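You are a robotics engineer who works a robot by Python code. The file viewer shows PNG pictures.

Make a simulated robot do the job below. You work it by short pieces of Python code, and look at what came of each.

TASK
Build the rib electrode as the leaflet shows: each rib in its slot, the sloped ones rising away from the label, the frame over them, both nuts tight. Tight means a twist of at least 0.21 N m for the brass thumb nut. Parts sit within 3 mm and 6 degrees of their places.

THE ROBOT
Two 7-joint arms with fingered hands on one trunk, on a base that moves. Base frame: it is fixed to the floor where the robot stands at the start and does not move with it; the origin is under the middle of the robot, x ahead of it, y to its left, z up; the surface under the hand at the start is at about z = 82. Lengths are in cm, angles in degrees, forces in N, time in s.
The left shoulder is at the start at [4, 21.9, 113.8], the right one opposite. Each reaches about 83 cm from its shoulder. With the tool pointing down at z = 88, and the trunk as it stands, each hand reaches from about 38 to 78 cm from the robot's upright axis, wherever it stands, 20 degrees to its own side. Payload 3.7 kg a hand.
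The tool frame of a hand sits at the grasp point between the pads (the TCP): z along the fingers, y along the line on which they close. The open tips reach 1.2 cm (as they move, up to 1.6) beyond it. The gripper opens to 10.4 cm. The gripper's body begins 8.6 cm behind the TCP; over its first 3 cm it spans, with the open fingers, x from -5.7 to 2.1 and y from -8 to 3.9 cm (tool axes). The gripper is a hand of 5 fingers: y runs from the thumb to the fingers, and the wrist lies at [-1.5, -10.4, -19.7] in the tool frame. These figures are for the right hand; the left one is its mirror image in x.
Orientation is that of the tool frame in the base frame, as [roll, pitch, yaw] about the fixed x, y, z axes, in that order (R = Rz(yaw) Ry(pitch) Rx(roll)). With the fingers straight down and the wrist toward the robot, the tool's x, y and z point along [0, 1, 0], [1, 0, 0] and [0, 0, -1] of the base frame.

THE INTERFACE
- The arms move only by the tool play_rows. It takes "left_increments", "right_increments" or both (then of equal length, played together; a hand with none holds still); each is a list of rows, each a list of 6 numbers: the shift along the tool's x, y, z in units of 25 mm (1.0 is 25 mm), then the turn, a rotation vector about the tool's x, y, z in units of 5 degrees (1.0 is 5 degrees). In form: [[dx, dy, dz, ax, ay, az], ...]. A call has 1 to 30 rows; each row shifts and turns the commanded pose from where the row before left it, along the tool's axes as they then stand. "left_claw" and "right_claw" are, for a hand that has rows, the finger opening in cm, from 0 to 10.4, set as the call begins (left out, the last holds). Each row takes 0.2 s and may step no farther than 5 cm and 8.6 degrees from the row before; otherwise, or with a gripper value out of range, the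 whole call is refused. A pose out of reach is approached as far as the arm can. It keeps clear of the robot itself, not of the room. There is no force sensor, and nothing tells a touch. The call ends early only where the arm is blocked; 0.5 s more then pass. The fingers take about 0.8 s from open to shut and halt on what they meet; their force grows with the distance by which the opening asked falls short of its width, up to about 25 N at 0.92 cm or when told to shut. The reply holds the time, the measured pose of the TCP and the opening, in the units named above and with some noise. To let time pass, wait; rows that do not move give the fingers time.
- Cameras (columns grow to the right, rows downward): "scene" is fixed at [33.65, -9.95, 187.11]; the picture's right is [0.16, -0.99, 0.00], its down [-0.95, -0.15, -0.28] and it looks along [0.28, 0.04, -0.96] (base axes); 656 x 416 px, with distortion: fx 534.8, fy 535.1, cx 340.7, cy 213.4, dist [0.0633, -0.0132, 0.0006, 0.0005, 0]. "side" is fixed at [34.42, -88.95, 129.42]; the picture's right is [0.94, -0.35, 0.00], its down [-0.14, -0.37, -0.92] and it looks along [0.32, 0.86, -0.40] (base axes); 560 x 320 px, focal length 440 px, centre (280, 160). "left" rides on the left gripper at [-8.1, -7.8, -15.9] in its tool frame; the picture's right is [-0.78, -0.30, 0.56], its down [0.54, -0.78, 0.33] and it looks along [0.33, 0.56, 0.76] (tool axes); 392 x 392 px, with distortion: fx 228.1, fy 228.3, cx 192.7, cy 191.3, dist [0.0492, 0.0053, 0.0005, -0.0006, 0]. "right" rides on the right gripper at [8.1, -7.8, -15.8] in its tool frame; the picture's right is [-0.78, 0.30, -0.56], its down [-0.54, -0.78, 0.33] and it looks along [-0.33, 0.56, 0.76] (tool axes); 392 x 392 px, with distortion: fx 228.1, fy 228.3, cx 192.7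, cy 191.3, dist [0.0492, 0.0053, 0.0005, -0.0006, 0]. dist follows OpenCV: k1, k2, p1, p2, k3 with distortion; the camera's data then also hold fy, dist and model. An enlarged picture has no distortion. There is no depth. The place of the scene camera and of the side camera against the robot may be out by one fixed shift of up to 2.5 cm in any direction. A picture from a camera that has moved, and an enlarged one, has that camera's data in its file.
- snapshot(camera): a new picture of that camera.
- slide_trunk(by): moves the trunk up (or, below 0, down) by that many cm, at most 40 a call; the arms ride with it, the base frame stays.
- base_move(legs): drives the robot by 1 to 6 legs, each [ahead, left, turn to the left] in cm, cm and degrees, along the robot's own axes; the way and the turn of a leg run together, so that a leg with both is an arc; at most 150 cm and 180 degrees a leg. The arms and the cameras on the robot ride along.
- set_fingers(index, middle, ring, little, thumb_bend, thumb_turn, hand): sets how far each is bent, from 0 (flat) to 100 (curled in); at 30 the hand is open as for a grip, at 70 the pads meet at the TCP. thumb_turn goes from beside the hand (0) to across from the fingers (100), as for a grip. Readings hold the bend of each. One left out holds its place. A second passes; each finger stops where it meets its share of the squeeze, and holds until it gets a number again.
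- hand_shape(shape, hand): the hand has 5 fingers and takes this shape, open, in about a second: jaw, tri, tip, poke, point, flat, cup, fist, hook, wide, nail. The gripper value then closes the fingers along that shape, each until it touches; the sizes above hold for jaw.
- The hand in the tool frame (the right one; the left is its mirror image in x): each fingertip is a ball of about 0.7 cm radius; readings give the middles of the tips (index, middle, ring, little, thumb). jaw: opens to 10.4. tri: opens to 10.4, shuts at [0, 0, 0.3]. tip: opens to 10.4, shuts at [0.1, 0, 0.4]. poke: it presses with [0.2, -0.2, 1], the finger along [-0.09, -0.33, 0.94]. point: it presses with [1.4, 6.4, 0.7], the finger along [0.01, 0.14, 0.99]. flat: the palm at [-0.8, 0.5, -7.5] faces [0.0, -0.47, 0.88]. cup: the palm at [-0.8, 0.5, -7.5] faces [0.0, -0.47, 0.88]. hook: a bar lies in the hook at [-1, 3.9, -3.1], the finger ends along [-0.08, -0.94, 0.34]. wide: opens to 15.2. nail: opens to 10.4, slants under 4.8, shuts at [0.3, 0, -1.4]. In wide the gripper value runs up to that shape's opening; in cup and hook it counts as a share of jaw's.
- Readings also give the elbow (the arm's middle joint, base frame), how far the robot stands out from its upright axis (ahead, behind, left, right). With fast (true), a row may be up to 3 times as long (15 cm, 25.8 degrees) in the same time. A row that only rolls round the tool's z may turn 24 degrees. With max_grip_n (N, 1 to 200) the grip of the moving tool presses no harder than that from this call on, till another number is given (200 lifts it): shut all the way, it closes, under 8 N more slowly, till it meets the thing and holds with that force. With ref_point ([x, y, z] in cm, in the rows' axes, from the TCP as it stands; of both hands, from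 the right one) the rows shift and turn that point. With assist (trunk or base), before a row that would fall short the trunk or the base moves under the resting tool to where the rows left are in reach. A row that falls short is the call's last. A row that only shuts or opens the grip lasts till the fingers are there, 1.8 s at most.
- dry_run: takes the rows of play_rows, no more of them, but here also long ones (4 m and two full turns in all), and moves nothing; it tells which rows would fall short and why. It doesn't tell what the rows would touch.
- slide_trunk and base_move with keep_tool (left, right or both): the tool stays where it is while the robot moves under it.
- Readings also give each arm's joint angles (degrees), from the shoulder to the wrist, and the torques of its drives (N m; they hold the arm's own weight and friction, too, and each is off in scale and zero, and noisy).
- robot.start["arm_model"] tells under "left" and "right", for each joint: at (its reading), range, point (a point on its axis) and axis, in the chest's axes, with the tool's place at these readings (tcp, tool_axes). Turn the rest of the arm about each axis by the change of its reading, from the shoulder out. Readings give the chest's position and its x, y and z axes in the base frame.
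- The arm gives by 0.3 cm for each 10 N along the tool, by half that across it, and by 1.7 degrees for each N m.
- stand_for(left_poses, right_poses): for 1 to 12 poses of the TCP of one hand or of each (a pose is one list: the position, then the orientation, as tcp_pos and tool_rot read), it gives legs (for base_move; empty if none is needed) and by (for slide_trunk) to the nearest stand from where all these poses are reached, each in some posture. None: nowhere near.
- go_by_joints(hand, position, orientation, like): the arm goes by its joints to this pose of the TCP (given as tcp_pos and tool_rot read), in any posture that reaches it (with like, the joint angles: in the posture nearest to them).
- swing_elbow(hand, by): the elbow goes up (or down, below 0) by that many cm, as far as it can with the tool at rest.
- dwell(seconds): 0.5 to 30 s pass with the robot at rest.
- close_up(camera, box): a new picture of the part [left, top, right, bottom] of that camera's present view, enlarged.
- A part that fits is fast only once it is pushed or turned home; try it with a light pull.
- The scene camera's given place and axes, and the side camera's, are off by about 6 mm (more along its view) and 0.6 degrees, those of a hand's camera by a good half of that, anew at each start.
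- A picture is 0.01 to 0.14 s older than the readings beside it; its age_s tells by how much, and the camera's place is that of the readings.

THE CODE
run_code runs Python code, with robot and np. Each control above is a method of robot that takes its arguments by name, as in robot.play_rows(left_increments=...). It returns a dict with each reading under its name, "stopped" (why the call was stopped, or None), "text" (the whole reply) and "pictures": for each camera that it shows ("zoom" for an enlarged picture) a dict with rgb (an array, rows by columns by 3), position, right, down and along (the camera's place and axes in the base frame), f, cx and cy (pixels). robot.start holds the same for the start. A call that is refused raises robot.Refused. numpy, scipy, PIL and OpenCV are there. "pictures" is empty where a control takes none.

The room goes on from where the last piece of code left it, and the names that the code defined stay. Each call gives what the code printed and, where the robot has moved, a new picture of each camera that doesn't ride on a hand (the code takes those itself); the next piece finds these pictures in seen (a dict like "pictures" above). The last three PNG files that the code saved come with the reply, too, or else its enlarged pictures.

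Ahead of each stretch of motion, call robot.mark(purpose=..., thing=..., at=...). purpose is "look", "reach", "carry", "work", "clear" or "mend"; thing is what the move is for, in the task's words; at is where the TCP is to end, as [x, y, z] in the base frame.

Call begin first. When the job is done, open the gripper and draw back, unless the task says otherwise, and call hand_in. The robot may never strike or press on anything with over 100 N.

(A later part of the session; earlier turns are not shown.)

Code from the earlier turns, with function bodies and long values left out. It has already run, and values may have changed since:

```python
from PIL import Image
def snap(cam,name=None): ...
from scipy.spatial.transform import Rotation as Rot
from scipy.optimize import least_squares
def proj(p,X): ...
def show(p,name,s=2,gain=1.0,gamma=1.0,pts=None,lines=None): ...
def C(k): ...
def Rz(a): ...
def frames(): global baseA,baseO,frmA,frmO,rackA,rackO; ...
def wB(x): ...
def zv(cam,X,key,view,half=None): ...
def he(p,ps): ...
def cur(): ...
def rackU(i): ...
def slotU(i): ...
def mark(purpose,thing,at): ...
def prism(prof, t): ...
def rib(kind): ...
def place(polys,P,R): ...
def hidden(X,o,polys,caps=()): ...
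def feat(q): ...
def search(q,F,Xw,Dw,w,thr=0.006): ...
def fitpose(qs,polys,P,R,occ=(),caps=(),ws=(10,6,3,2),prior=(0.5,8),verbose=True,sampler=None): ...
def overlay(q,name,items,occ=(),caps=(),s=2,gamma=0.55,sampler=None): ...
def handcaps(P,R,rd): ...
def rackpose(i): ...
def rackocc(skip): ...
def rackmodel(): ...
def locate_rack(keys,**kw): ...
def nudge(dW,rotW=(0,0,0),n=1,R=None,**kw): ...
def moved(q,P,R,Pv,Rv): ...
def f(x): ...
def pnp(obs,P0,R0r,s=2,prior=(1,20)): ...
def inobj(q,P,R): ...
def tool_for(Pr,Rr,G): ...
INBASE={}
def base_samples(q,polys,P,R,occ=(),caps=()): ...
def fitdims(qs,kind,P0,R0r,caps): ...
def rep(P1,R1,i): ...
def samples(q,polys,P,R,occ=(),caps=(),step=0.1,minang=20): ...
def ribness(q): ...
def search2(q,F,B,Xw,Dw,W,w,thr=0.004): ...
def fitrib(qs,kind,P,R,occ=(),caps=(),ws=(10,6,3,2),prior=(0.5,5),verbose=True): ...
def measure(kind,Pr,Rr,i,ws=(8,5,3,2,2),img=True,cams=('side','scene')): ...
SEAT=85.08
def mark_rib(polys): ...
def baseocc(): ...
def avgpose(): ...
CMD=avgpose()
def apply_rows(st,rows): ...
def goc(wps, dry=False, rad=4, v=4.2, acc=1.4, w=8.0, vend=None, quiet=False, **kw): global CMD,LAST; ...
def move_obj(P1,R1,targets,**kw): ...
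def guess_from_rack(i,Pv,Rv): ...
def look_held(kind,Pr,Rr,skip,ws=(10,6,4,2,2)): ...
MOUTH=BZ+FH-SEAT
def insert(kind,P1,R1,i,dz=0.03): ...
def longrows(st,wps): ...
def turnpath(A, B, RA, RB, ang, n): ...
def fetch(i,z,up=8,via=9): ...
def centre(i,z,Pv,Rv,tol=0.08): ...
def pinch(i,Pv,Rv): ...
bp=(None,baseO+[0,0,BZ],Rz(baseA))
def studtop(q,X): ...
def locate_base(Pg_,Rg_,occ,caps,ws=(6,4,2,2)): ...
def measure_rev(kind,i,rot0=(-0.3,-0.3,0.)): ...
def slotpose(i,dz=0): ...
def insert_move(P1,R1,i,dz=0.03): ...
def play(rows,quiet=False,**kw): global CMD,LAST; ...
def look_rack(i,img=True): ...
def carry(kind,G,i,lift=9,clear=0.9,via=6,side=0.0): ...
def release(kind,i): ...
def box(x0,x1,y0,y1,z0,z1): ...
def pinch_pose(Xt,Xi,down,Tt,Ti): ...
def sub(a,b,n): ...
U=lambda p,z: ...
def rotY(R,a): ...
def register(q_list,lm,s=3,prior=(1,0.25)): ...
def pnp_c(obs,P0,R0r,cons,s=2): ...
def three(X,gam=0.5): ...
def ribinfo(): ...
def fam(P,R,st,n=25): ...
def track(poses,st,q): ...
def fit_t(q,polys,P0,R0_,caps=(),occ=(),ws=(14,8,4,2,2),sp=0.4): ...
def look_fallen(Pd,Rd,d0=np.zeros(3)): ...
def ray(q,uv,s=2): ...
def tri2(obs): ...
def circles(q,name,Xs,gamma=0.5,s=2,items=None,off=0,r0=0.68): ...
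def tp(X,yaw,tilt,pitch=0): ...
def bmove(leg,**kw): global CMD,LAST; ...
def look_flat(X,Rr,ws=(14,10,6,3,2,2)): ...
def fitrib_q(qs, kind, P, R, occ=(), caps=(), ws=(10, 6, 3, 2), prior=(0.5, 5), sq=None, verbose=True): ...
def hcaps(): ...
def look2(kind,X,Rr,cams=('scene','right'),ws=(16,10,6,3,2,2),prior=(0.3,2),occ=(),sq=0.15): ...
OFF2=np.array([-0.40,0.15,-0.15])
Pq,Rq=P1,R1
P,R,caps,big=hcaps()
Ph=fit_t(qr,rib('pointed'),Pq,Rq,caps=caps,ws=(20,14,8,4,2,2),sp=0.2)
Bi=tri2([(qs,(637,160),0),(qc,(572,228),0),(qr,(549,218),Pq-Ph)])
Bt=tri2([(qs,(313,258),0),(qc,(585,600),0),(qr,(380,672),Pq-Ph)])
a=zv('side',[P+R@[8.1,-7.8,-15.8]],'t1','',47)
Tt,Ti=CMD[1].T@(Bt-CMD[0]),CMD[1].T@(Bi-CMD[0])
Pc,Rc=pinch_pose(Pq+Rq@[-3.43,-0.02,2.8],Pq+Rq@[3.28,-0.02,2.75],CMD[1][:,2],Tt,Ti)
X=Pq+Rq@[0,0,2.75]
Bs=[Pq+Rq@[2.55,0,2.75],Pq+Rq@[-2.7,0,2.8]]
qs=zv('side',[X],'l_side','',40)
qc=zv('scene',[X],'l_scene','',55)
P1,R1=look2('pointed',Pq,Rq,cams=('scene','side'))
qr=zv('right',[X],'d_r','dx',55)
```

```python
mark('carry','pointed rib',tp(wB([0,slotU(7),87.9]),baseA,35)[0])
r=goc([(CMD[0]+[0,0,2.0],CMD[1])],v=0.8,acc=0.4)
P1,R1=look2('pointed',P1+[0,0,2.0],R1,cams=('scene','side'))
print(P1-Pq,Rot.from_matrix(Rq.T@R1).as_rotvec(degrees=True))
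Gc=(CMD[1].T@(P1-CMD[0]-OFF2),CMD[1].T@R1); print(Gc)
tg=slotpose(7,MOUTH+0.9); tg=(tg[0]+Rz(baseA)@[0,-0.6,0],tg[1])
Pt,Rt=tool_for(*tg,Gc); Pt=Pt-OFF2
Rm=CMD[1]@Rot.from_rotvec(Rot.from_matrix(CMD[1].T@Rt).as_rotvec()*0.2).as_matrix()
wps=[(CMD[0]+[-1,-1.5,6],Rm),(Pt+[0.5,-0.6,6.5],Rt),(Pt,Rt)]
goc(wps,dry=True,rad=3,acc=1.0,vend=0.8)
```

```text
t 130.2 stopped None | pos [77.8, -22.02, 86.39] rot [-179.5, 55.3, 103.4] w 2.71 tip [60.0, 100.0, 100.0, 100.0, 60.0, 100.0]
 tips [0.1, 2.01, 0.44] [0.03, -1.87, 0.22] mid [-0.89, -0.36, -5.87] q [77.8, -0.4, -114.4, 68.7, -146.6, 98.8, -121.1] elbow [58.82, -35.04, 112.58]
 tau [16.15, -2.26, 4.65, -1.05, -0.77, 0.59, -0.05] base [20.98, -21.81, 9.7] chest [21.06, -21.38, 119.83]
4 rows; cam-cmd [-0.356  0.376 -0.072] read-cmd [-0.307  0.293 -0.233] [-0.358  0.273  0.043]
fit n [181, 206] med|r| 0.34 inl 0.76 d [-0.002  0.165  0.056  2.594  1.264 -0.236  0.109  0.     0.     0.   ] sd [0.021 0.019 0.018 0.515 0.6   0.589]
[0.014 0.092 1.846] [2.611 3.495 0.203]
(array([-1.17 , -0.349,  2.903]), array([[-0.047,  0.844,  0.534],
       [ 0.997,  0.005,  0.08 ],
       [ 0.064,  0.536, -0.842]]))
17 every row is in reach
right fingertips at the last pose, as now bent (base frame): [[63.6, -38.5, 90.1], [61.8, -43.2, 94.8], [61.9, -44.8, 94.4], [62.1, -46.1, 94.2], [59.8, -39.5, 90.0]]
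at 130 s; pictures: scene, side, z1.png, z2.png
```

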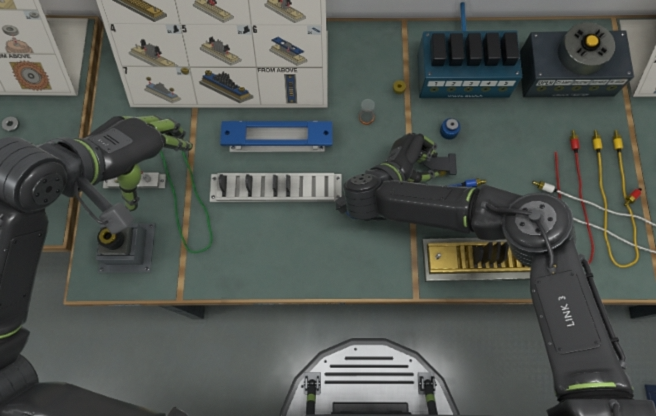

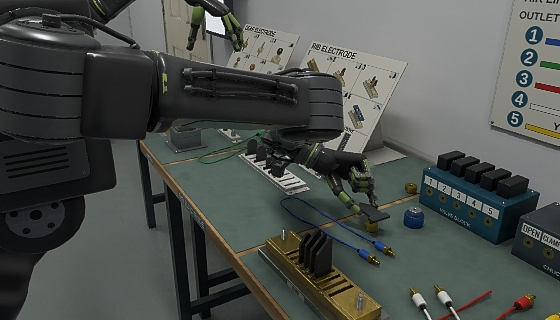

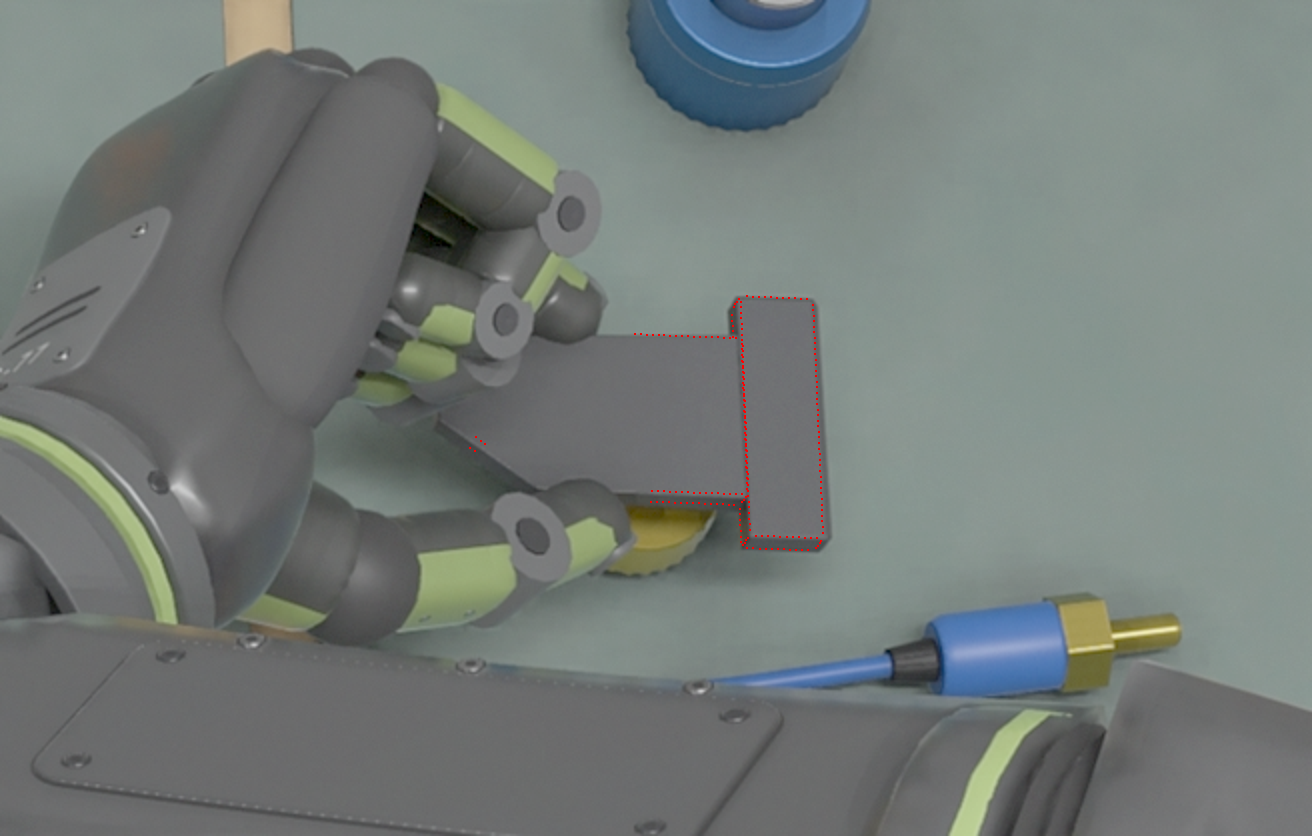

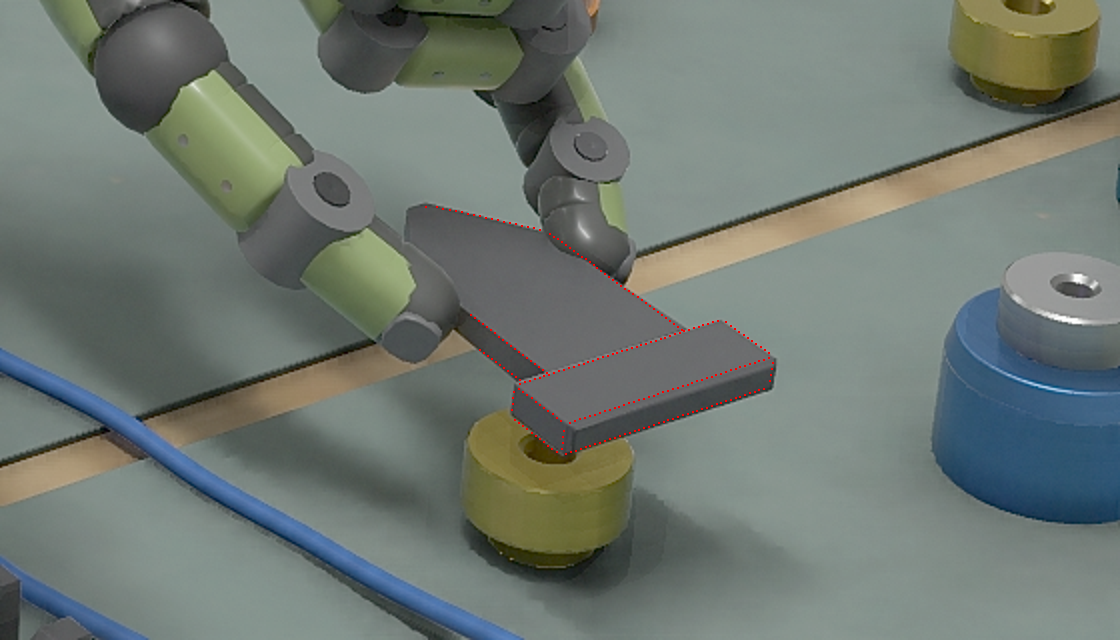

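```python
r=goc(wps,rad=3,v=3.5,acc=0.9,w=7,vend=0.6)
X,Rr=CMD[0]+OFF2+CMD[1]@Gc[0],CMD[1]@Gc[1]
P,R,caps,big=hcaps()
for n,cm in enumerate(('scene','side','right')):
    q=zv(cm,[X+[0,0,0.5]],'l_'+cm,'bx',{'side':47,'scene':55,'right':62}[cm]); overlay(q,'z%d.png'%(n+1),[(rib('pointed'),X,Rr)],caps=caps,occ=baseocc())
```

```text
t 134.3 stopped None | pos [61.49, -39.26, 90.33] rot [174.7, -31.9, 104.1] w 2.46 tip [60.0, 100.0, 100.0, 100.0, 61.0, 100.0]
 tips [0.16, 1.96, 0.39] [-0.07, -1.96, 0.28] mid [-0.89, -0.36, -5.87] q [70.9, 89.6, -104.5, 129.6, -144.4, 16.4, -100.2] elbow [35.65, -73.29, 118.27]
 tau [5.34, 2.81, 5.2, 1.98, -0.23, -0.74, -0.03] base [20.97, -21.81, 9.7] chest [21.07, -21.6, 119.8]
19 rows; cam-cmd [-0.478  0.229  0.002] read-cmd [-0.54   0.146 -0.026] [-0.378  0.003 -0.173]
at 134 s; pictures: scene, side, z1.png, z2.png, z3.png
```

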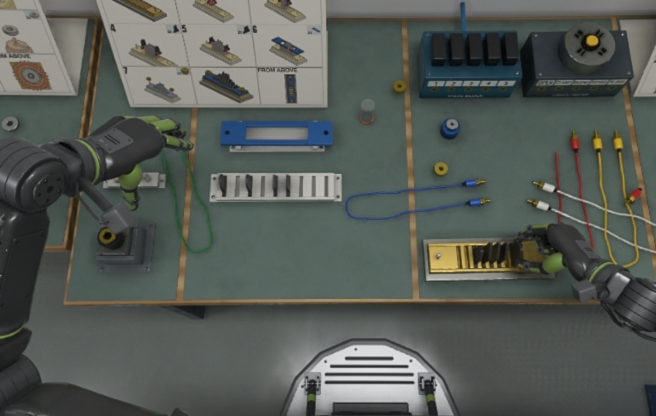

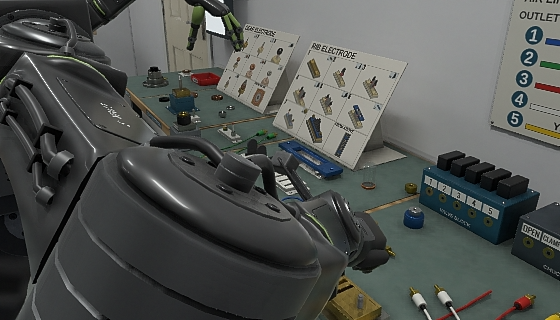

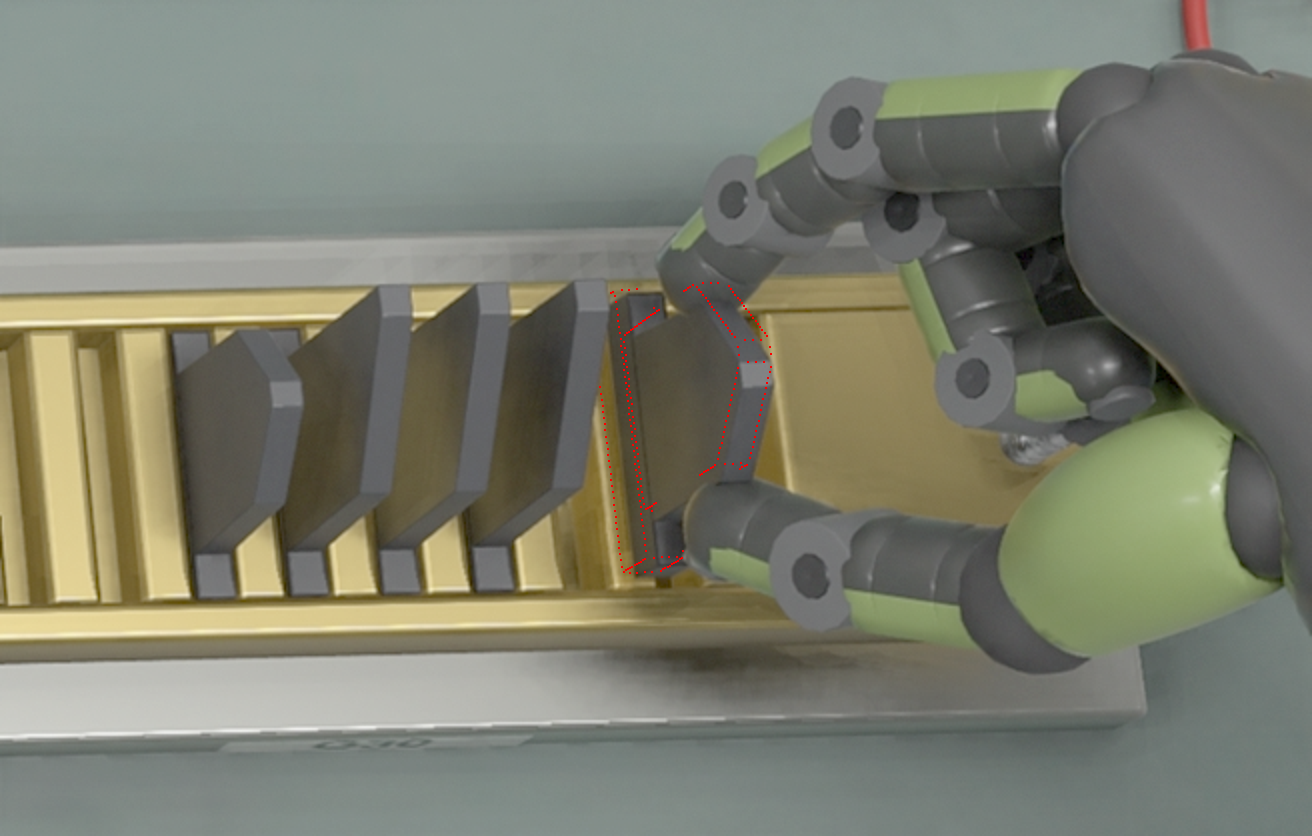

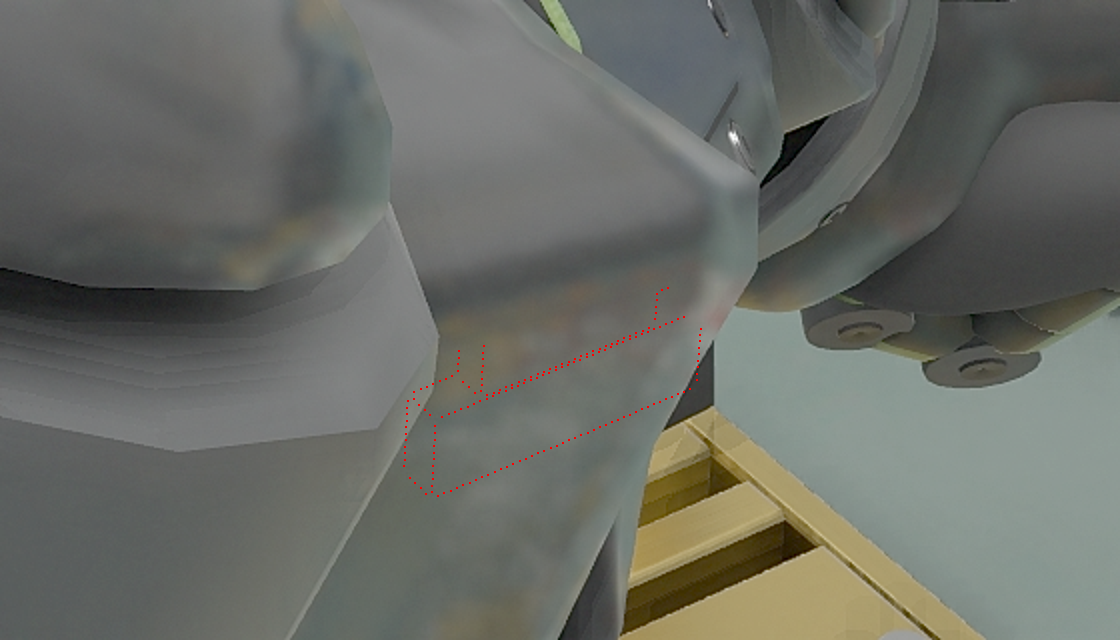

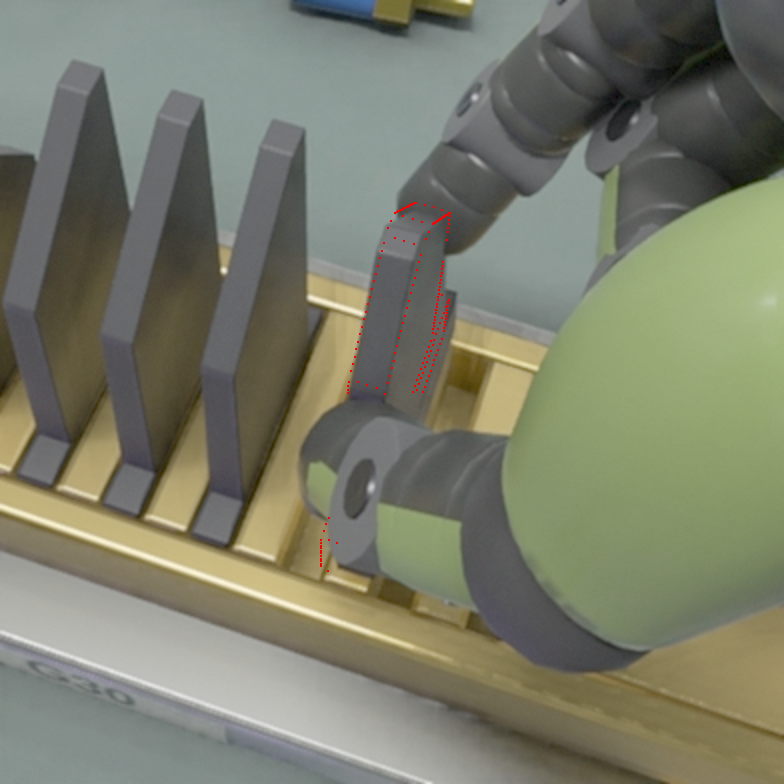

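```python
print(bp)
def reg_base(q,caps,extra=(),ws=(14,8,5,3,2,2),x0=None,sr=0.25):
    # shift and turn of the seen base (with the seated ribs) against its known place
    F=feat(q); B=ribness(q); x=np.zeros(6) if x0 is None else np.array(x0,float); O=wB([0,0,86])
    def T(x,X): return (X-O)@Rot.from_rotvec(x[3:],degrees=True).as_matrix().T+O+x[:3]
    for w in ws:
        D=Rot.from_rotvec(x[3:],degrees=True).as_matrix(); qq=moved(q,O+x[:3],D,O,np.eye(3)); M=[]
        cp=[(D.T@(a-O-x[:3])+O,D.T@(b-O-x[:3])+O,r) for a,b,r in caps]
        for i,(k,Pp,Rp) in INBASE.items():
            oc=baseocc()[:1]+[o for j,(k2,P2,R2) in INBASE.items() if j!=i for o in mark_rib(place(rib(k2),P2,R2))]+list(extra)
            X,Dd,W=samples(qq,rib(k),Pp,Rp,oc,cp)
            if len(X)==0: continue
            if w>6: kk=W>0.8; X,Dd,W=X[kk],Dd[kk],W[kk]
            if len(X)==0: continue
            Xw=X@Rp.T+Pp; m,n,ok,g=search2(qq,F,B,Xw,Dd@Rp.T,W,w); M.append((Xw[ok],m[ok],n[ok],W[ok]*np.minimum(1,g[ok]/0.015)**0.5))
        if w<=5:
            X,Dd,W=base_samples(qq,None,bp[1],bp[2],baseocc()[1:]+list(extra),cp); Xw=X@bp[2].T+bp[1]
            m,n,ok,g=search(qq,F,Xw,Dd@bp[2].T,w); M.append((Xw[ok],m[ok],n[ok],0.7*W[ok]*np.minimum(1,g[ok]/0.02)**0.5))
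        fs=max(0.6,w/4)
        raw=lambda x:np.concatenate([((proj(q,T(x,X))-m)*n).sum(1)*W for X,m,n,W in M])
        s=least_squares(lambda x:(lambda r:np.r_[0.35*np.sign(r)*fs*np.sqrt(np.log1p((r/fs)**2)),x[:3]/0.25,x[3:]/sr])(raw(x)),x); x=s.x
    print('reg',x,'med',np.median(np.abs(raw(x))).round(2),'sd',np.sqrt(np.diag(np.linalg.inv(s.jac.T@s.jac))))
    D=Rot.from_rotvec(x[3:],degrees=True).as_matrix(); return moved(q,O+x[:3],D,O,np.eye(3)),x
def measure2(kind,X,Rr,i,ws=(16,10,6,3,2,2),prior=(0.25,3),cams=('scene','right'),x0=None):
    global XREG
    P,R,caps,big=hcaps(); qs=[]
    for cm in cams:
        q=zv(cm,[X+[0,0,0.8]],'l_'+cm,'bx',{'side':47,'scene':55,'right':62}[cm])
        if cm=='right':
            q,XREG=reg_base(q,caps,extra=place([box(-2.3,2.3,-0.5,0.5,-1.4,0.1),box(-1.6,1.6,-0.45,0.45,0,5.3)],X,Rr),x0=x0); q['cam']='right'
        qs.append(q)
    P1,R1,dh=fitrib_q(qs,kind,X,Rr,occ=baseocc(),caps=caps,ws=ws,prior=prior,sq=0.015); rep(P1,R1,i)
    for n,(cm,q) in enumerate(zip(cams,qs)):
        overlay(q,'z%d.png'%(n+1),[(rib(kind),P1,R1)],caps=caps,occ=baseocc(),gamma=0.6)
    if 'right' in cams:
        q=qs[cams.index('right')]; j=max(INBASE); overlay(q,'z3.png',[(rib(INBASE[j][0]),)+INBASE[j][1:],bp],caps=caps,occ=baseocc()[:1]+place(rib(kind),P1,R1),gamma=0.6)
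    return P1,R1
P1,R1=measure2('pointed',X+[-0.1,-0.05,0.1],Rr,7)
```

```text
(None, array([ 60.743, -35.191,  84.97 ]), array([[ 0.981, -0.193,  0.   ],
       [ 0.193,  0.981,  0.   ],
       [ 0.   ,  0.   ,  1.   ]]))
reg [ 0.12   0.105 -0.061 -0.11  -0.065 -0.071] med 0.39 sd [0.036 0.029 0.073 0.168 0.209 0.203]
fit n [145, 143] med|r| 0.31 inl 0.83 d [ 0.059 -0.179 -0.164 -2.221 -2.515  1.154 -0.011  0.004 -0.004  0.001] sd [0.024 0.024 0.049 0.323 0.493 0.604]
rib vs seat (v,u,z) [-0.068 -0.809  1.966] rot [-2.221 -2.515  1.154] | foot bottom vs slot mouth [-0.013 -0.857  0.838]
at 134 s; pictures: z1.png, z2.png, z3.png
```

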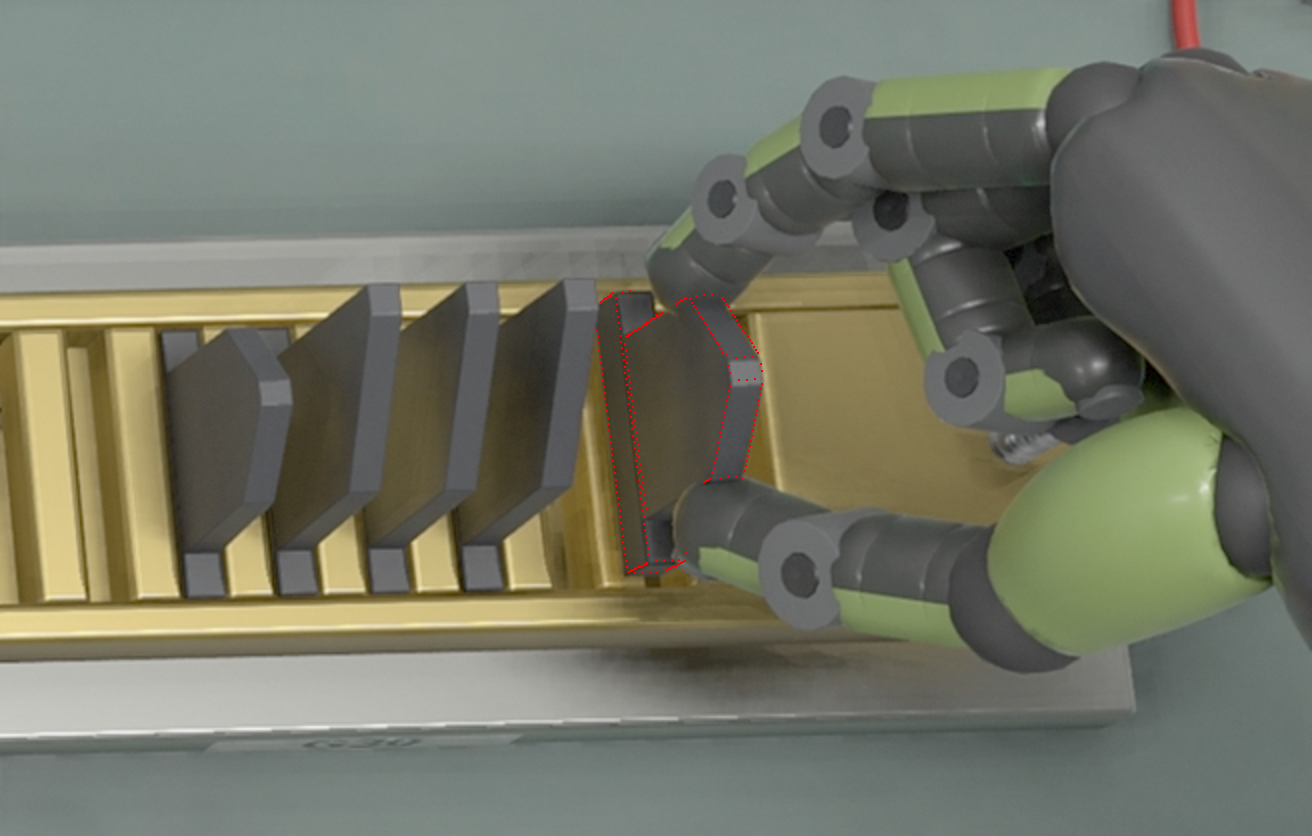

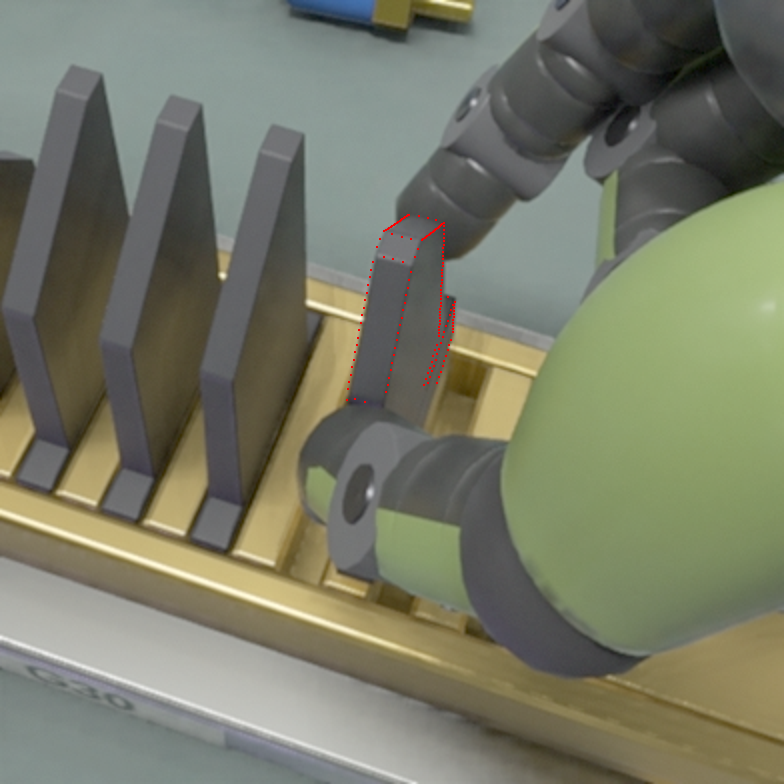

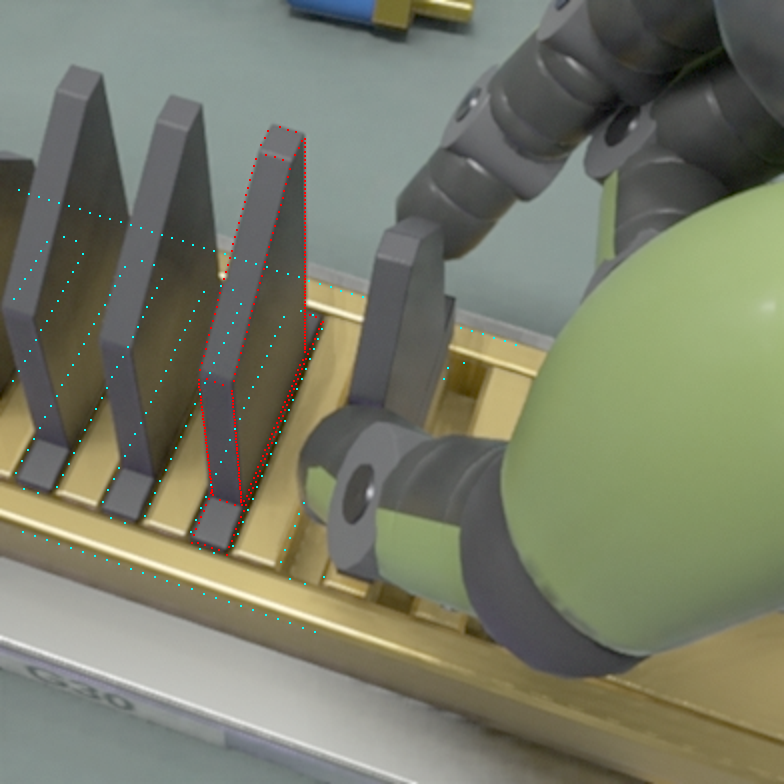

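```python
def mv(P1,R1,targets,**kw):
    # like move_obj, with the tool's place taken from the commanded pose
    P,R=CMD[0]+OFF2,CMD[1]; g=(R.T@(P1-P),R.T@R1); wps=[]
    for a,b in targets:
        Pt,Rt=tool_for(a,b,g); wps.append((Pt-OFF2,Rt))
    return goc(wps,**kw)
tg=slotpose(7,MOUTH+0.25)
r=mv(P1,R1,[tg],v=.5,acc=.3,w=3)
P1,R1=measure2('pointed',*tg,7,ws=(10,6,3,2,2),prior=(0.15,1.5),x0=XREG)
```

```text
t 136.0 stopped None | pos [61.64, -38.57, 89.67] rot [177.2, -34.5, 101.6] w 2.46 tip [60.0, 100.0, 100.0, 100.0, 61.0, 100.0]
 tips [0.16, 1.96, 0.39] [0.05, -1.98, 0.32] mid [-0.89, -0.36, -5.87] q [70.2, 87.6, -104.5, 128.2, -142.5, 16.1, -98.5] elbow [36.8, -73.2, 118.48]
 tau [4.38, 2.17, 4.43, 1.31, -0.23, -0.41, -0.09] base [20.98, -21.81, 9.7] chest [21.05, -21.58, 119.81]
3 rows; cam-cmd [-0.437  0.355 -0.012] read-cmd [-0.433  0.132 -0.074] [-0.013 -0.267 -0.144]
reg [ 0.108  0.202 -0.13  -0.053 -0.045 -0.067] med 0.46 sd [0.034 0.031 0.075 0.173 0.211 0.205]
fit n [108, 109] med|r| 0.44 inl 0.79 d [ 0.02  -0.071  0.074 -4.001  0.654 -0.957  0.     0.003 -0.001  0.002] sd [0.038 0.032 0.051 0.41  0.598 0.759]
rib vs seat (v,u,z) [-0.    -0.071  1.454] rot [-4.001  0.654 -0.957] | foot bottom vs slot mouth [-0.015 -0.158  0.327]
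at 136 s; pictures: scene, side, z1.png, z2.png, z3.png
```

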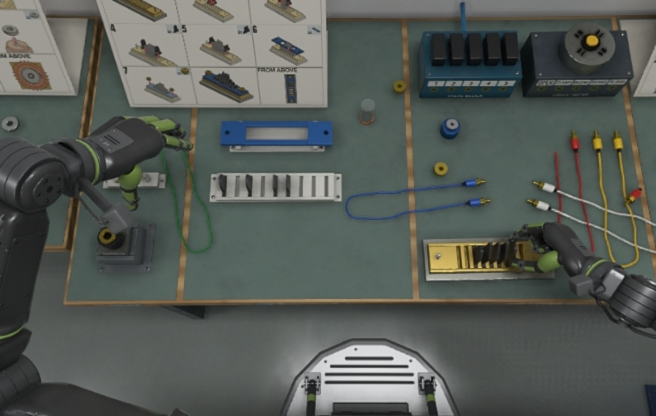

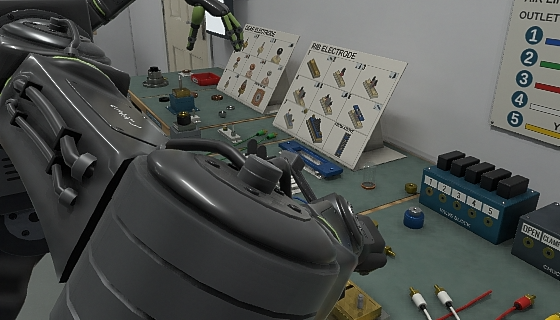

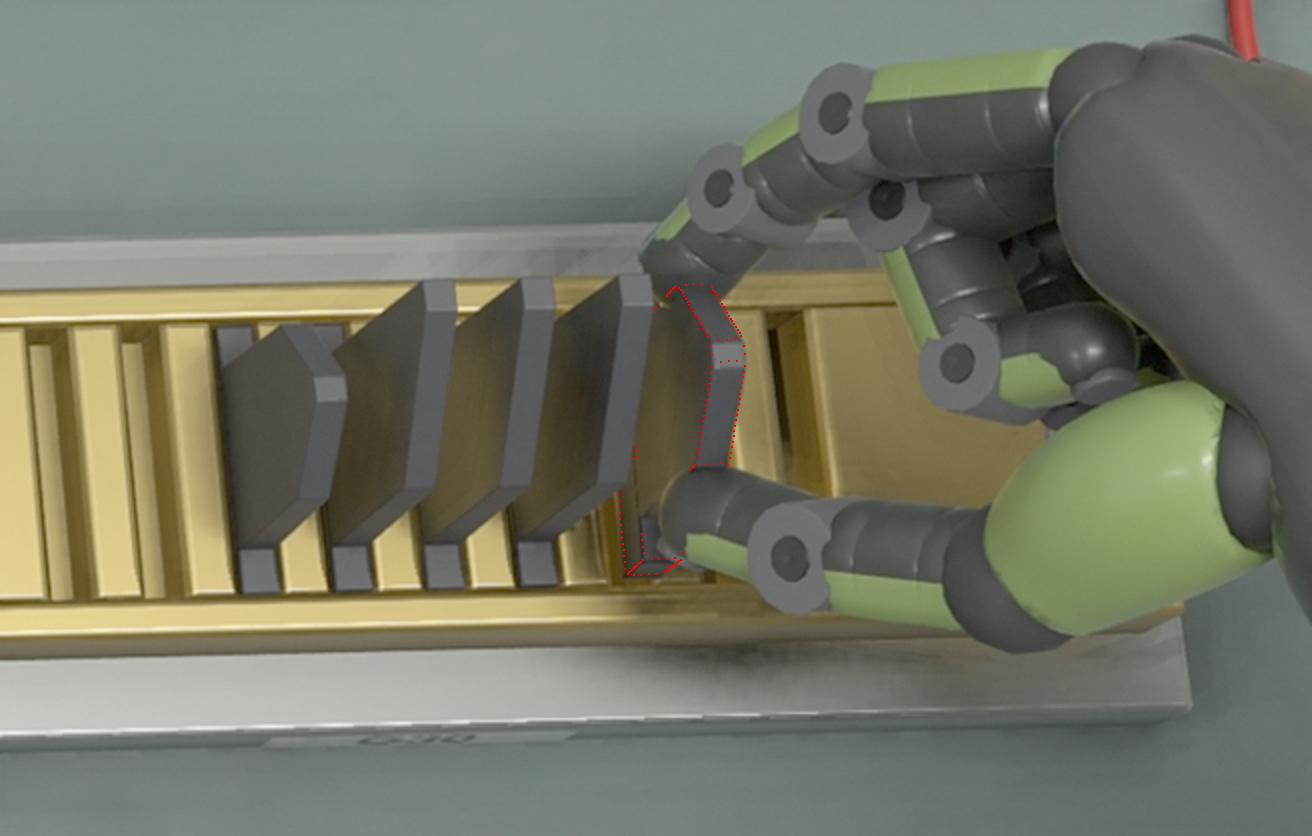

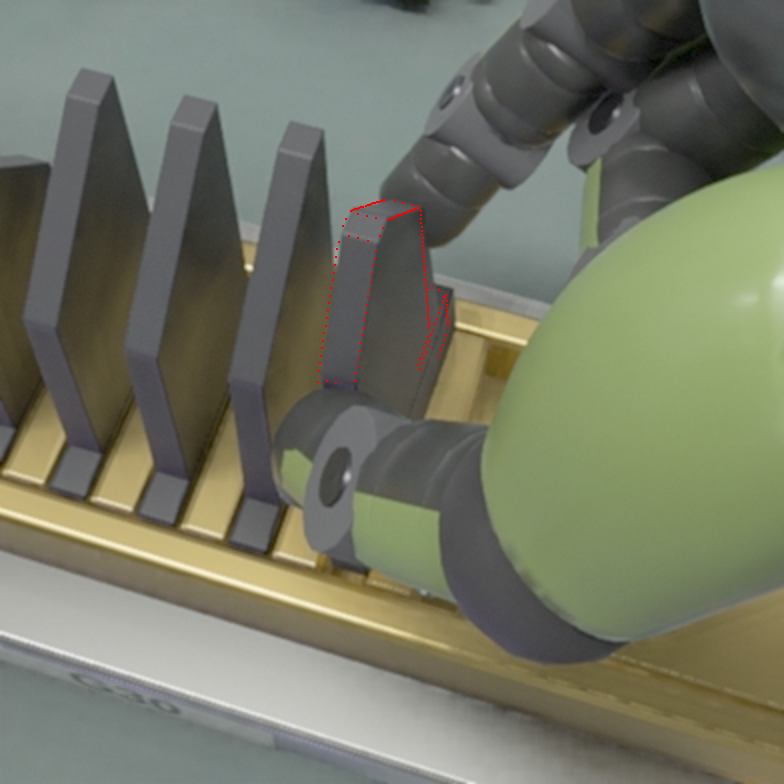

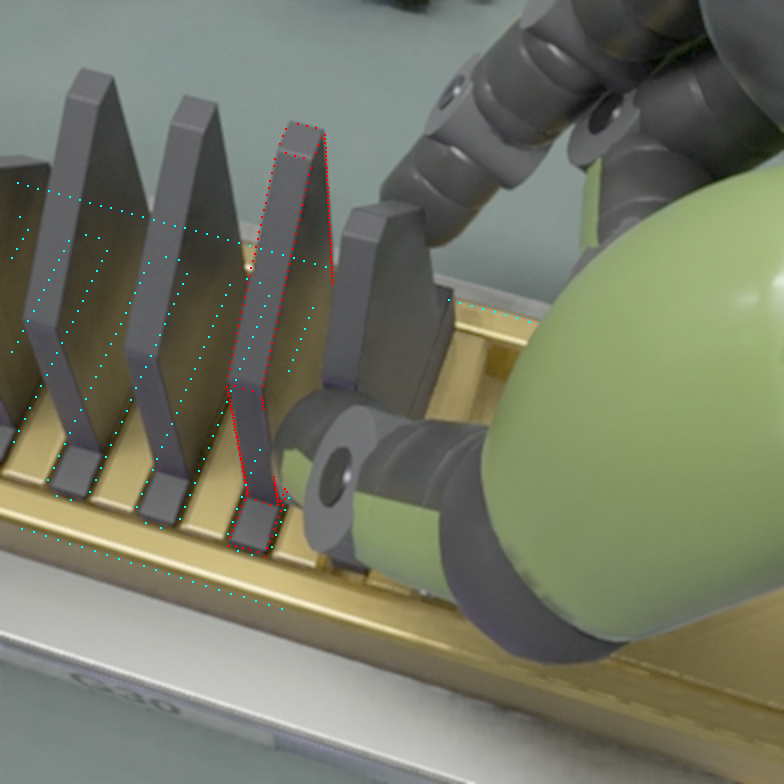

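```python
P1b,R1b=measure2('pointed',P1+Rz(baseA)@[0,-0.08,0],Rz(baseA)@Rot.from_rotvec([-4.5,0.3,-0.3],degrees=True).as_matrix(),7,ws=(4,3,2,2),prior=(0.15,1.5),x0=XREG)
q=zv('scene',[P1b+[0,0,1.0]],'t1','bx',32); overlay(q,'z1.png',[(rib('pointed'),P1b,R1b),bp],occ=baseocc()[1:],gamma=0.5); show(q,'z3.png',gamma=0.45)
```

```text
reg [ 0.105  0.203 -0.135 -0.065 -0.021 -0.056] med 0.41 sd [0.035 0.032 0.076 0.173 0.212 0.207]
fit n [111, 120] med|r| 0.32 inl 0.73 d [ 0.02  -0.01   0.023 -0.723 -0.015 -0.757  0.007  0.004 -0.002  0.002] sd [0.033 0.023 0.053 0.322 0.53  0.672]
rib vs seat (v,u,z) [ 0.02  -0.159  1.478] rot [-5.225  0.257 -1.054] | foot bottom vs slot mouth [ 0.013 -0.272  0.353]
at 136 s; pictures: z2.png, z1.png, z3.png
```

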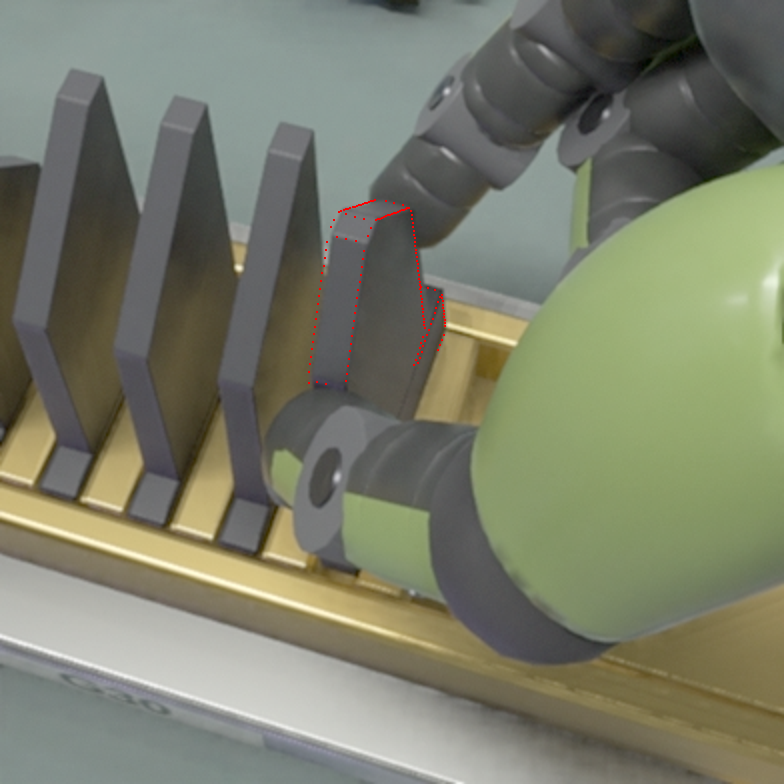

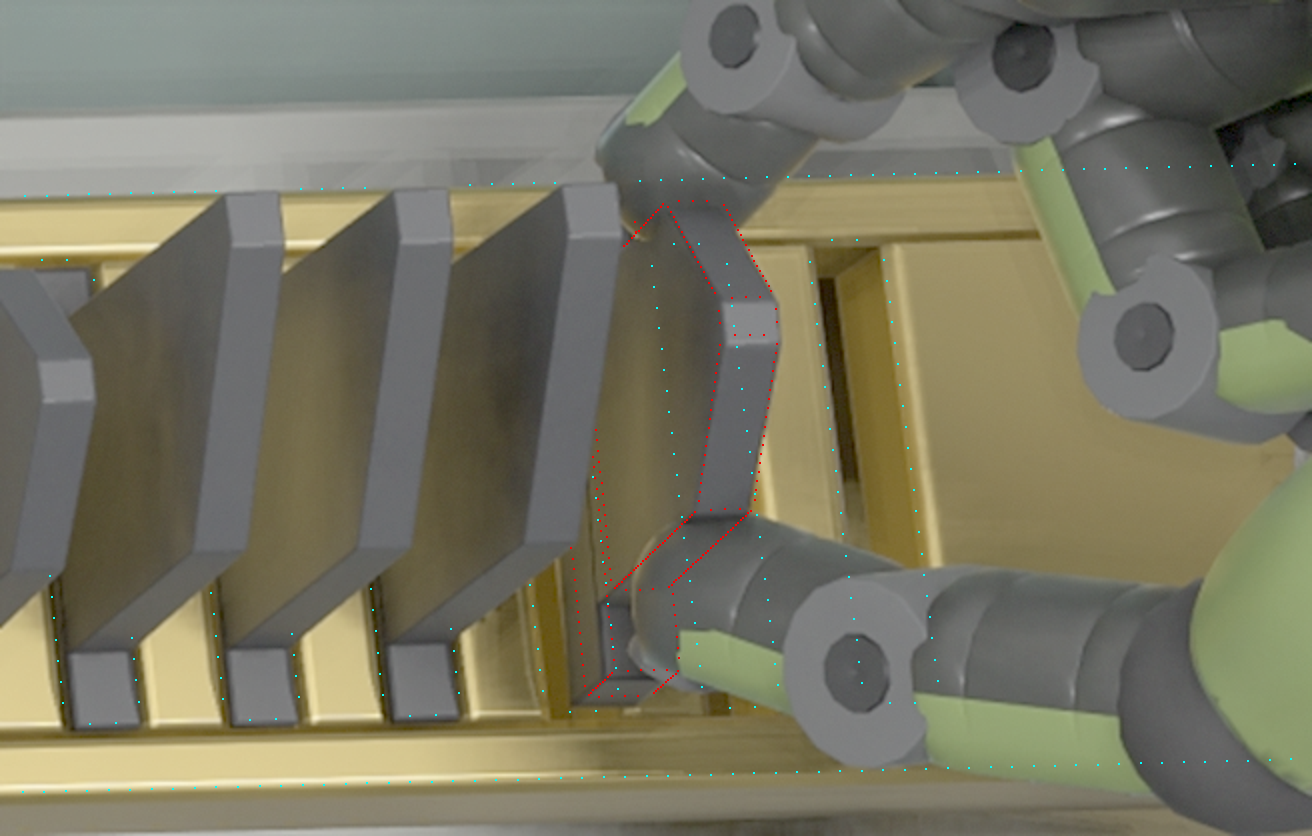

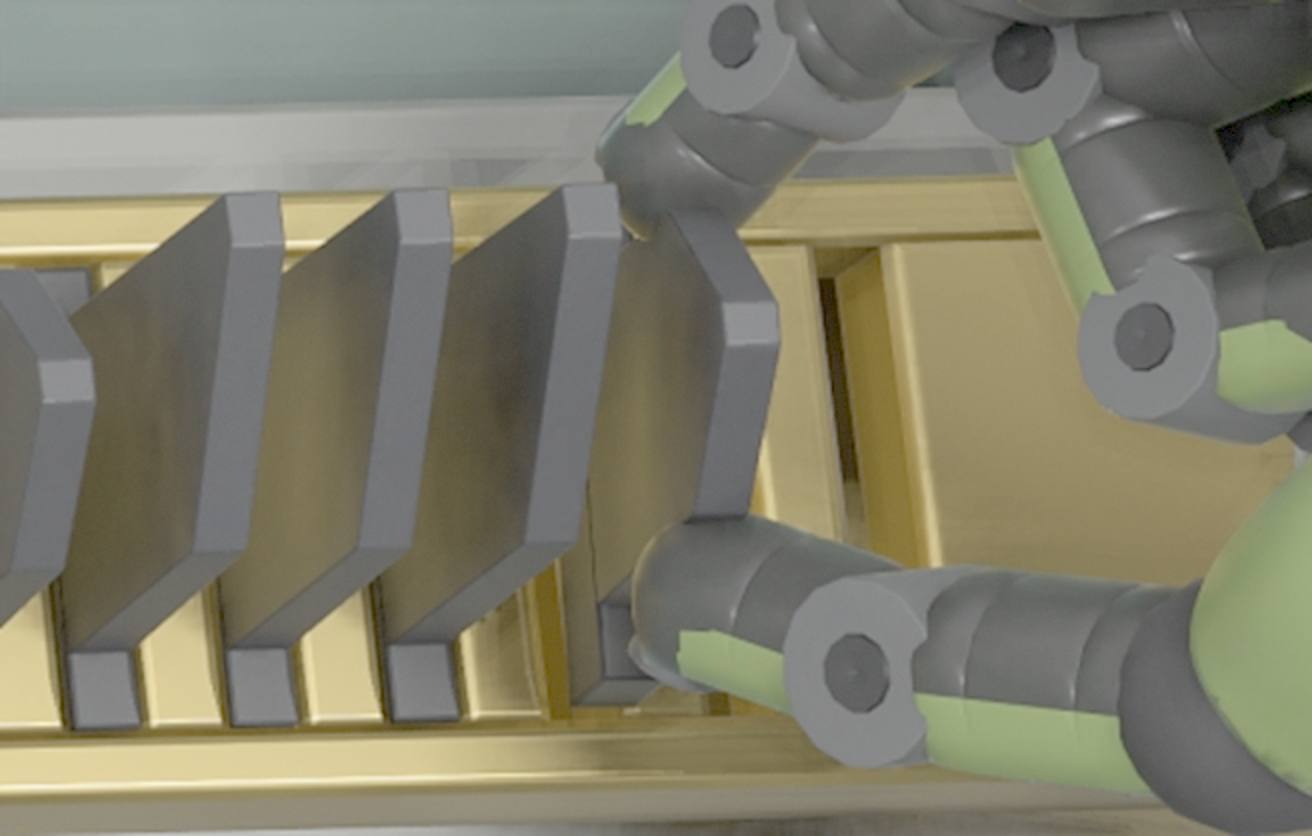

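```python
c=snap('left'); X=P1b+[0,0,3]; c['cam']='left'; print(proj(c,X), c['position'])
show(c,'z1.png',gamma=0.7)
q=zv('left',[X],'t1','g1l',33); show(q,'z2.png',gamma=0.55)
q2=zv('side',[P1b+[0,0,0]],'t2','',47); overlay(q2,'z3.png',[(rib('pointed'),P1b,R1b)])
```

```text
[[ 546.917 -108.671]] [ 47.55  16.94 128.16]
at 136 s; pictures: z1.png, z2.png, z3.png
```

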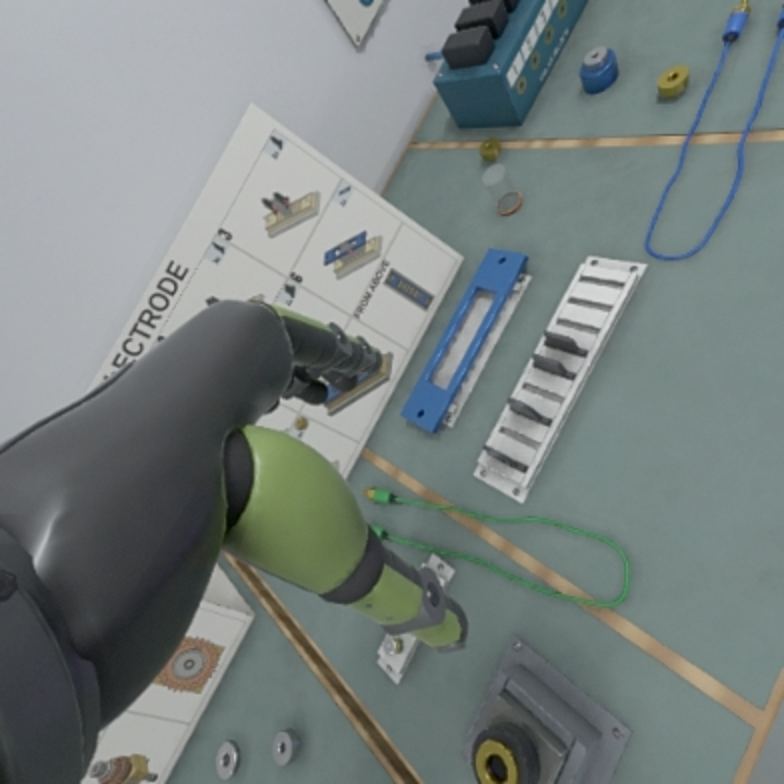

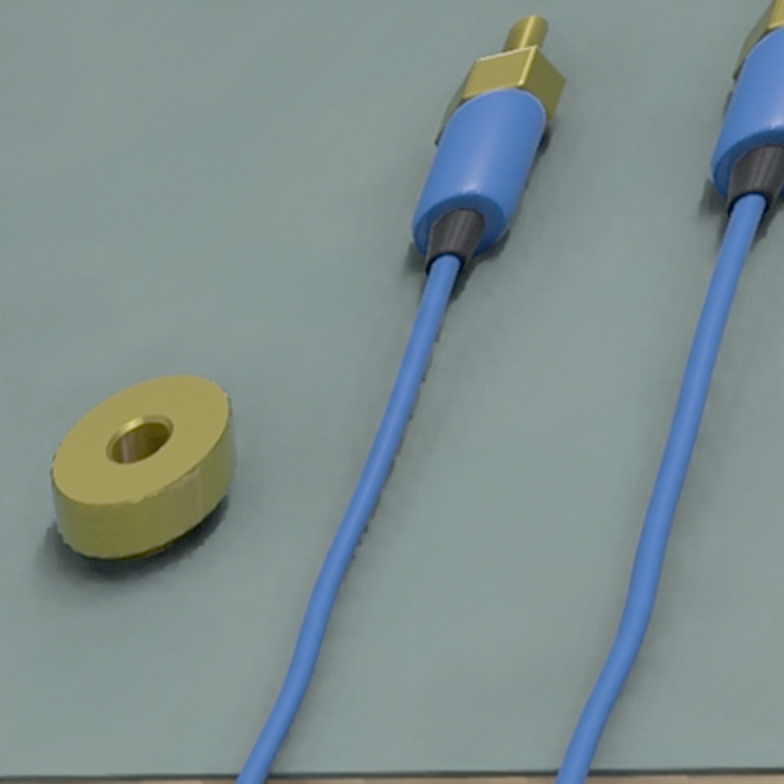

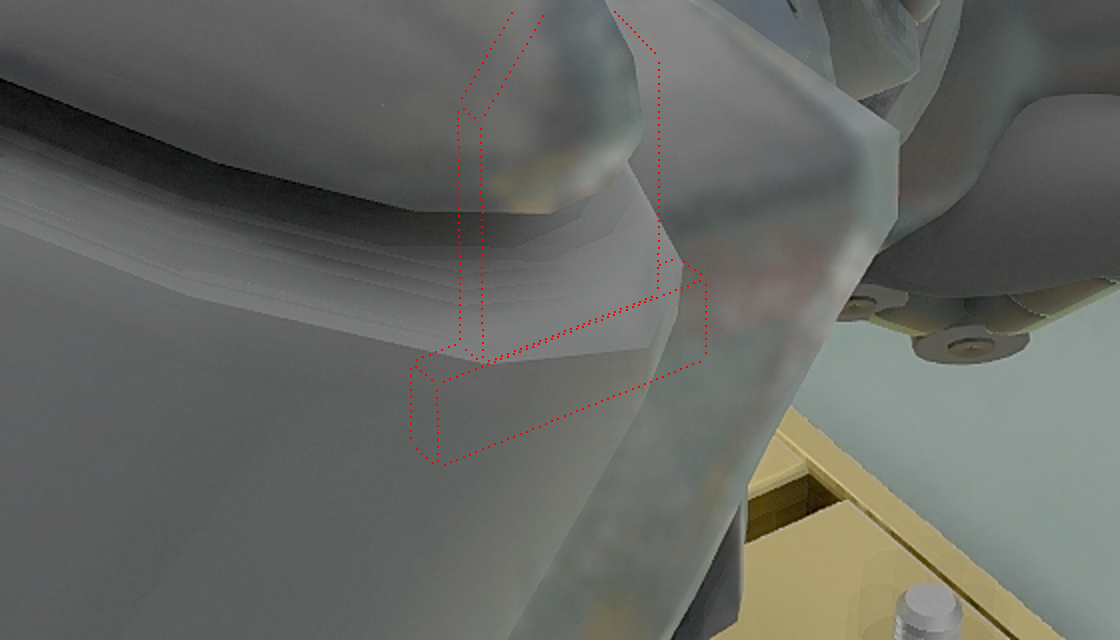

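```python
Ph_=wB([-0.068,slotU(7)-0.809,SEAT+1.966]); Rh_=Rz(baseA)@Rot.from_rotvec([-2.221,-2.515,1.154],degrees=True).as_matrix()
q=C('l_side'); overlay(q,'tmp.png',[(rib('pointed'),Ph_,Rh_),bp,(rib('sloped'),)+INBASE[6][1:]],gamma=0.5,s=4)
im=Image.open('tmp.png').crop((1150,500,1750,1200)); show(q,'tmp2.png',s=4,gamma=0.5); im2=Image.open('tmp2.png').crop((1150,500,1750,1200))
o=Image.new('RGB',(1200,700)); o.paste(im,(0,0)); o.paste(im2,(600,0)); o.save('z1.png')
import os; os.remove('tmp.png'); os.remove('tmp2.png')
```

```text
at 136 s; pictures: z1.png
```

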